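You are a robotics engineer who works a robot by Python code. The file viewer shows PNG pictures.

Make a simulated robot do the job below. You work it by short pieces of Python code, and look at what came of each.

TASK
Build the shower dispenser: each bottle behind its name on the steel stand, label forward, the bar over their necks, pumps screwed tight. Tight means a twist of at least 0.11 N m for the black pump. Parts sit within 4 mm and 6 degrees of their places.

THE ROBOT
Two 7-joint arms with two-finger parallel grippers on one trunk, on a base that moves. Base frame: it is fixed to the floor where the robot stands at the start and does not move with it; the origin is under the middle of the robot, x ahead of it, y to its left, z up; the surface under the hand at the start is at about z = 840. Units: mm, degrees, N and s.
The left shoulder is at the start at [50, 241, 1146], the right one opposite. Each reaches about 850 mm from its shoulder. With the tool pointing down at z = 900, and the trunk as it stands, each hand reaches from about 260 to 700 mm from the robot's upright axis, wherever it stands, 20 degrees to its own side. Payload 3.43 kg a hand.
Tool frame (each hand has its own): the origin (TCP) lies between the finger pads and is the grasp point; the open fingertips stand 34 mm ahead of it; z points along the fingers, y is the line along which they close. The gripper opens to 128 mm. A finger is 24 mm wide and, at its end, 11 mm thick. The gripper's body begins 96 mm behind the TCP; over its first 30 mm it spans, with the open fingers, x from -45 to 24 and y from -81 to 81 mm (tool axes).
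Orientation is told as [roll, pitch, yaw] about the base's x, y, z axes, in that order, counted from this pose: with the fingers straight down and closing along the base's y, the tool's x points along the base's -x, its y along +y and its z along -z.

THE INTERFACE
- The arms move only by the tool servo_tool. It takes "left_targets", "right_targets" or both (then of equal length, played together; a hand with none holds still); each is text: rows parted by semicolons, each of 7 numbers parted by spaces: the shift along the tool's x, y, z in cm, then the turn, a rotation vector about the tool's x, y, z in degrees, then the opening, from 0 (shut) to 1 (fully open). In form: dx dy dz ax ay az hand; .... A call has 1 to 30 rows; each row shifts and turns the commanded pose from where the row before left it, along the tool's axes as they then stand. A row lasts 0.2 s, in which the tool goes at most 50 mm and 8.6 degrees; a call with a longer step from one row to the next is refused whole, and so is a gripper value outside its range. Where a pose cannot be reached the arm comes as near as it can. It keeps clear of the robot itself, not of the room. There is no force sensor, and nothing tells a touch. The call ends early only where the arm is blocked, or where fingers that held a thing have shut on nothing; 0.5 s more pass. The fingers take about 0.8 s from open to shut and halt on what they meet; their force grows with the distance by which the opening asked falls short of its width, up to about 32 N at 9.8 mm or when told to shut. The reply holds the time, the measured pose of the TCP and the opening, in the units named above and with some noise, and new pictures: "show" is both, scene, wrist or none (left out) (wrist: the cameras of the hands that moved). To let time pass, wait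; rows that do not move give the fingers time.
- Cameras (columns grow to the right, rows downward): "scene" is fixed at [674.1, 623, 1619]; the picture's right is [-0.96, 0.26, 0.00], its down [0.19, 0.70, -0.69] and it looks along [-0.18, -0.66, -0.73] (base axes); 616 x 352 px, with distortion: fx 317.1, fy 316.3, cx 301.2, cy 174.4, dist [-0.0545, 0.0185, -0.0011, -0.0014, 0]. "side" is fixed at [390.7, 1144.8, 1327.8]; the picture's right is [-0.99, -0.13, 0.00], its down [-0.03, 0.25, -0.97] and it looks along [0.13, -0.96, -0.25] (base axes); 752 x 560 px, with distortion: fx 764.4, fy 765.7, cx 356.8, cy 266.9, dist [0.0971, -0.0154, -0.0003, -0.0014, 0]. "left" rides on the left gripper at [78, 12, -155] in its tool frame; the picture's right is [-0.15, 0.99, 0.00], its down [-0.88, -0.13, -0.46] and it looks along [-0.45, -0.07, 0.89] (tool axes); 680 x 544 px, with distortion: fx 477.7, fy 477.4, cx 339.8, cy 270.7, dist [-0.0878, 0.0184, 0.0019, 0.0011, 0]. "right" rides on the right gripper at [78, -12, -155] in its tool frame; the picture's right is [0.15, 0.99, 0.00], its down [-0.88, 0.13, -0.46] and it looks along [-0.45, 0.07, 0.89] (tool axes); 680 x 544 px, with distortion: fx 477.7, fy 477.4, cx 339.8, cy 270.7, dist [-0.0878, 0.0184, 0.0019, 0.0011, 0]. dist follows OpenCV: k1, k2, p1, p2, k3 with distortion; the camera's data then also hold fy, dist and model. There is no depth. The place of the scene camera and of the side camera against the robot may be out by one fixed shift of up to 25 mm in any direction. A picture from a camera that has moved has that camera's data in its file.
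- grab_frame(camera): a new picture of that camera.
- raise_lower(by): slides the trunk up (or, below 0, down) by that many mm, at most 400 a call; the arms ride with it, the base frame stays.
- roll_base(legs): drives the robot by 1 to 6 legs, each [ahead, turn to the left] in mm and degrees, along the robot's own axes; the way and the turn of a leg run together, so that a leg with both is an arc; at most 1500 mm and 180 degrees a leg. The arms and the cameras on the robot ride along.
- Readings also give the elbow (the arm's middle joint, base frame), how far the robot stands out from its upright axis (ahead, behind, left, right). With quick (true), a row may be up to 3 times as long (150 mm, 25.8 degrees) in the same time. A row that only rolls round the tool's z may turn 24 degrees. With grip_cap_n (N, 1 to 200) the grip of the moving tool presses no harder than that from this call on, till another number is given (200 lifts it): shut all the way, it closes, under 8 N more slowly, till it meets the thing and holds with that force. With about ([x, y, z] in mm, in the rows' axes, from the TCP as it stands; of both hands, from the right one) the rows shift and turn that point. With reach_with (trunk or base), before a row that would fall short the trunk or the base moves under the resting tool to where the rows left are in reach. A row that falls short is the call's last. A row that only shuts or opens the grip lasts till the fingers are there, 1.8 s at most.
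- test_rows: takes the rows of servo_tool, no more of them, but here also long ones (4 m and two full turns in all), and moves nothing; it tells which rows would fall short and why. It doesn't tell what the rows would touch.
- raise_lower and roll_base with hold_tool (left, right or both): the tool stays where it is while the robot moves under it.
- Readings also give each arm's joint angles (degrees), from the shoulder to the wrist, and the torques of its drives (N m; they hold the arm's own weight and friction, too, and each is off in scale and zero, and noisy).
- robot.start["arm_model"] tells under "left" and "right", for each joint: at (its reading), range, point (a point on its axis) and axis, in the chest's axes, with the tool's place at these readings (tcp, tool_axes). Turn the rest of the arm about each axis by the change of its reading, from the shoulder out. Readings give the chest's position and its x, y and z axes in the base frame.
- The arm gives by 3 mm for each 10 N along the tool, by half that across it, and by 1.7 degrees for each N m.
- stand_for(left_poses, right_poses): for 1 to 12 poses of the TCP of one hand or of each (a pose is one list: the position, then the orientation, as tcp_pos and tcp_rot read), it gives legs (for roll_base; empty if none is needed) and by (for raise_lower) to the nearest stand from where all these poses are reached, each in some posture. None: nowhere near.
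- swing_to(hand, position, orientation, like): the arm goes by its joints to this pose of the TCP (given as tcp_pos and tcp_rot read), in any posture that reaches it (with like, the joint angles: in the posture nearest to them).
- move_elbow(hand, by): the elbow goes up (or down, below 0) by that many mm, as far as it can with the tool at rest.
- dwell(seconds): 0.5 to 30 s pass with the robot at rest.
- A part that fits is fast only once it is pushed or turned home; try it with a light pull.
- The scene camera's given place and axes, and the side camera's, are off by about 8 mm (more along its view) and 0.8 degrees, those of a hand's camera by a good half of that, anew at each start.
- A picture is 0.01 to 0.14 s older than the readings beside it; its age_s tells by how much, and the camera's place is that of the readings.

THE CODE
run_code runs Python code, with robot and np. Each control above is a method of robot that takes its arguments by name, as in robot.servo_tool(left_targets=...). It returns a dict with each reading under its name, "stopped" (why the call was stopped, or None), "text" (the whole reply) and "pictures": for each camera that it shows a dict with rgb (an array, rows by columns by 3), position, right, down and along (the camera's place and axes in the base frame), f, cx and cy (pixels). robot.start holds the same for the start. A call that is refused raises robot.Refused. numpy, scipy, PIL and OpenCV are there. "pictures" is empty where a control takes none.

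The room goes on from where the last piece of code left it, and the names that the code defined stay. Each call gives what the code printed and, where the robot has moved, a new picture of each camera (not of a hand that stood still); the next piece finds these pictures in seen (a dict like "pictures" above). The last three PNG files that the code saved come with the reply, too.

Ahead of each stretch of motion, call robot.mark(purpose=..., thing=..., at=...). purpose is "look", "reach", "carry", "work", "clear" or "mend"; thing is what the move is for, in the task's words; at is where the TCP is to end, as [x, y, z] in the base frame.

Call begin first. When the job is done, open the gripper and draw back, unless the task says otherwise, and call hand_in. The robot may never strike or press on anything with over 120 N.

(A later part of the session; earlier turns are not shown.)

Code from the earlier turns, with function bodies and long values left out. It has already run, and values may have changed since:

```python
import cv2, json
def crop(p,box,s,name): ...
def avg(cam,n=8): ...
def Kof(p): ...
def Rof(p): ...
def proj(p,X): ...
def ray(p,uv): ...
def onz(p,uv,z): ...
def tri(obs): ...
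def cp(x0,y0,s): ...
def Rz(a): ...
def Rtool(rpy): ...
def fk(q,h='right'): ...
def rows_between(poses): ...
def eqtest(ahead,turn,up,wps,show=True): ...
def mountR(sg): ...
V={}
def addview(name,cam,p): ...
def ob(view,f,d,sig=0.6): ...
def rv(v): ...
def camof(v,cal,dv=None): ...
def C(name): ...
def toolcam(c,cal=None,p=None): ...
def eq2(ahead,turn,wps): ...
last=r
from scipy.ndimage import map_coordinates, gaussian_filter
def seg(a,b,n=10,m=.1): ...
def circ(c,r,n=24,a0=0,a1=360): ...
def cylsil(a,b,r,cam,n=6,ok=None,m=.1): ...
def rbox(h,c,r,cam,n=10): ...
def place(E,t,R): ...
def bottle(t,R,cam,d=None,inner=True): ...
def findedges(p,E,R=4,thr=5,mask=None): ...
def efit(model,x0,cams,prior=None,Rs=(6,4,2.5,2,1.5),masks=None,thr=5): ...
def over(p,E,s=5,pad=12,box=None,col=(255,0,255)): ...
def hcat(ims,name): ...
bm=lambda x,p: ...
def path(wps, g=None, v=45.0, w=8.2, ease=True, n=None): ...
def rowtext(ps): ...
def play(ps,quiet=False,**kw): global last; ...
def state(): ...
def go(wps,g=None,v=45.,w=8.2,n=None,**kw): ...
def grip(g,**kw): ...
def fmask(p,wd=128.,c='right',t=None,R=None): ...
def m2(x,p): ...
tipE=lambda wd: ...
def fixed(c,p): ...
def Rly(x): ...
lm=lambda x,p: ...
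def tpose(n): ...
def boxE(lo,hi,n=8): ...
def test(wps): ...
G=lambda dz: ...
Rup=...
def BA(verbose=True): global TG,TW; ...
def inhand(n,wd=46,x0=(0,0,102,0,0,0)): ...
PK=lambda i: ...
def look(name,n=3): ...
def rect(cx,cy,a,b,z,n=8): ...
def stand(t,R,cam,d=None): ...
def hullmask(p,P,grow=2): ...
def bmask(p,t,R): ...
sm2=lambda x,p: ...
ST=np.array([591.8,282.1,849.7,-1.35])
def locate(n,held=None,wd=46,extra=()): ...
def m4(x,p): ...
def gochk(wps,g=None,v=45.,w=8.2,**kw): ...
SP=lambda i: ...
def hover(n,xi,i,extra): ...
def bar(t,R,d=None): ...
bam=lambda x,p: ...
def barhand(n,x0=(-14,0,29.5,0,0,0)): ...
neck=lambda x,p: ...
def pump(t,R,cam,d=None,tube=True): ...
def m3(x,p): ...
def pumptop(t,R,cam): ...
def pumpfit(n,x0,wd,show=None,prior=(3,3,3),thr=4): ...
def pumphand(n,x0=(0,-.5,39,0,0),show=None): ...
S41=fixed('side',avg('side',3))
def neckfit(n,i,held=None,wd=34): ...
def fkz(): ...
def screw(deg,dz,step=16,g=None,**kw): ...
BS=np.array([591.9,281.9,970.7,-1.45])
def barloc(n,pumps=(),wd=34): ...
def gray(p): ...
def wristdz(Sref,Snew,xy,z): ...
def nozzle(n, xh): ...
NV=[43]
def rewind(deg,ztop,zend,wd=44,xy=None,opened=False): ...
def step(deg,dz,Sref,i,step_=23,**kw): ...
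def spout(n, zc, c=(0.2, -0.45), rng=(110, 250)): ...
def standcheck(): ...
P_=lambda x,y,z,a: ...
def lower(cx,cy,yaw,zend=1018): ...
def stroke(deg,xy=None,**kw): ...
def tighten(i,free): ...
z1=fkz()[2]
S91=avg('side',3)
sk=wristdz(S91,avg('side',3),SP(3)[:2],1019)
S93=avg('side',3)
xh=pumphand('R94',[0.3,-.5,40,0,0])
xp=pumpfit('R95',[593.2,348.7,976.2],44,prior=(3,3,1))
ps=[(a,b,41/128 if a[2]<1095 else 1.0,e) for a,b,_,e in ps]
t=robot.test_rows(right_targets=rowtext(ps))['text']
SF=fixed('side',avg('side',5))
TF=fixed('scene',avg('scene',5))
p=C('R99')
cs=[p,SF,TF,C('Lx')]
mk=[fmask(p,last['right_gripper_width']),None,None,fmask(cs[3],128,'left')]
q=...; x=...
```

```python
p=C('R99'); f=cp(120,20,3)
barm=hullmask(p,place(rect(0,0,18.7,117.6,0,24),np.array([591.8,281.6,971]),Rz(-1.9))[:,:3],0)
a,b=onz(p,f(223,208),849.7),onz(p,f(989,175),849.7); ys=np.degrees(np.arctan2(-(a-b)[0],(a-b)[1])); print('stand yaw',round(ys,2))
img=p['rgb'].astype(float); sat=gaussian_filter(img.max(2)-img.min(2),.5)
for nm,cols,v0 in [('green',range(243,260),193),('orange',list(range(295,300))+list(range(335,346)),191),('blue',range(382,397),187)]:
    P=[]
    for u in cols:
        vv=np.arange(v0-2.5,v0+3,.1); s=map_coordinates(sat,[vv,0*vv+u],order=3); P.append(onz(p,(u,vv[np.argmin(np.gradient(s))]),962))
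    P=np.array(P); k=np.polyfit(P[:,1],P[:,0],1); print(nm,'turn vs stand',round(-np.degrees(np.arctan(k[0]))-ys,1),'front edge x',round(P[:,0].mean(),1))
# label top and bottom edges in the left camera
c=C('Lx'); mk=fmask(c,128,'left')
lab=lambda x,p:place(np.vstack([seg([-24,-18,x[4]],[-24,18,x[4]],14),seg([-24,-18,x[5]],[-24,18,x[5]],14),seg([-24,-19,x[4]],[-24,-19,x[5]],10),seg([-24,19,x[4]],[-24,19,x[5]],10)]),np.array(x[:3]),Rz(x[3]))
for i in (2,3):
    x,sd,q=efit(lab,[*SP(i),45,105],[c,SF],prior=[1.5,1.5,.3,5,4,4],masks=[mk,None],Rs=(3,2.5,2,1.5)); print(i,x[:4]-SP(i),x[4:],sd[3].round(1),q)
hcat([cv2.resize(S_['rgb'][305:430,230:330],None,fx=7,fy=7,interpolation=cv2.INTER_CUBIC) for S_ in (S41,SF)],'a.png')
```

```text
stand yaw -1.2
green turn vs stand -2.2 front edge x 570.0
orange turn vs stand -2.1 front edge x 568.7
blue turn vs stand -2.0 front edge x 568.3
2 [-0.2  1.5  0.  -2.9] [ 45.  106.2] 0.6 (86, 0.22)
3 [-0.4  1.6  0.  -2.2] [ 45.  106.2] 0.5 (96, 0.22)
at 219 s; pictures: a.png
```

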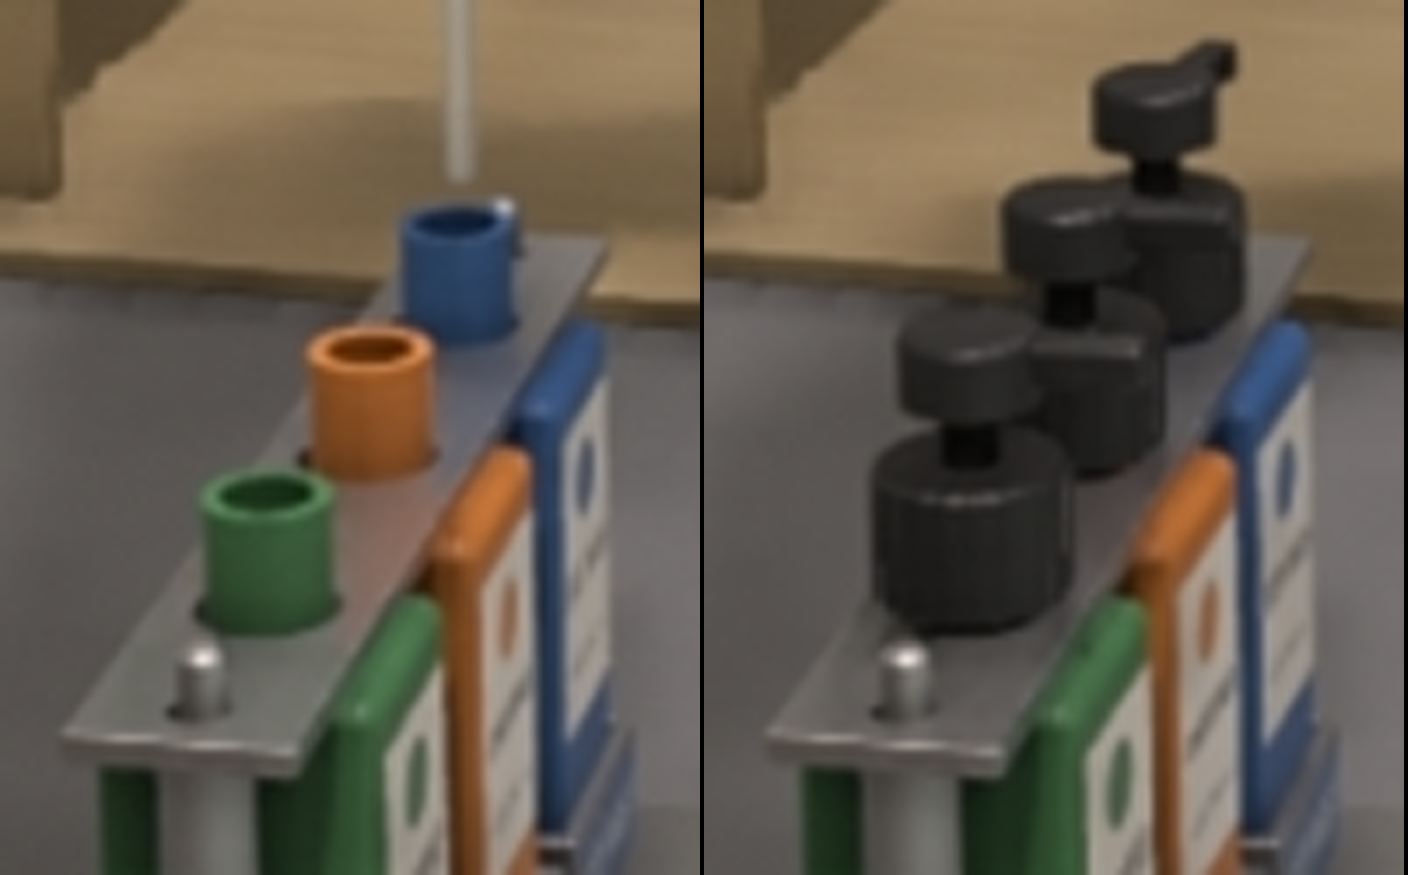

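Request:
hand_in()

```text
Handed in.
```

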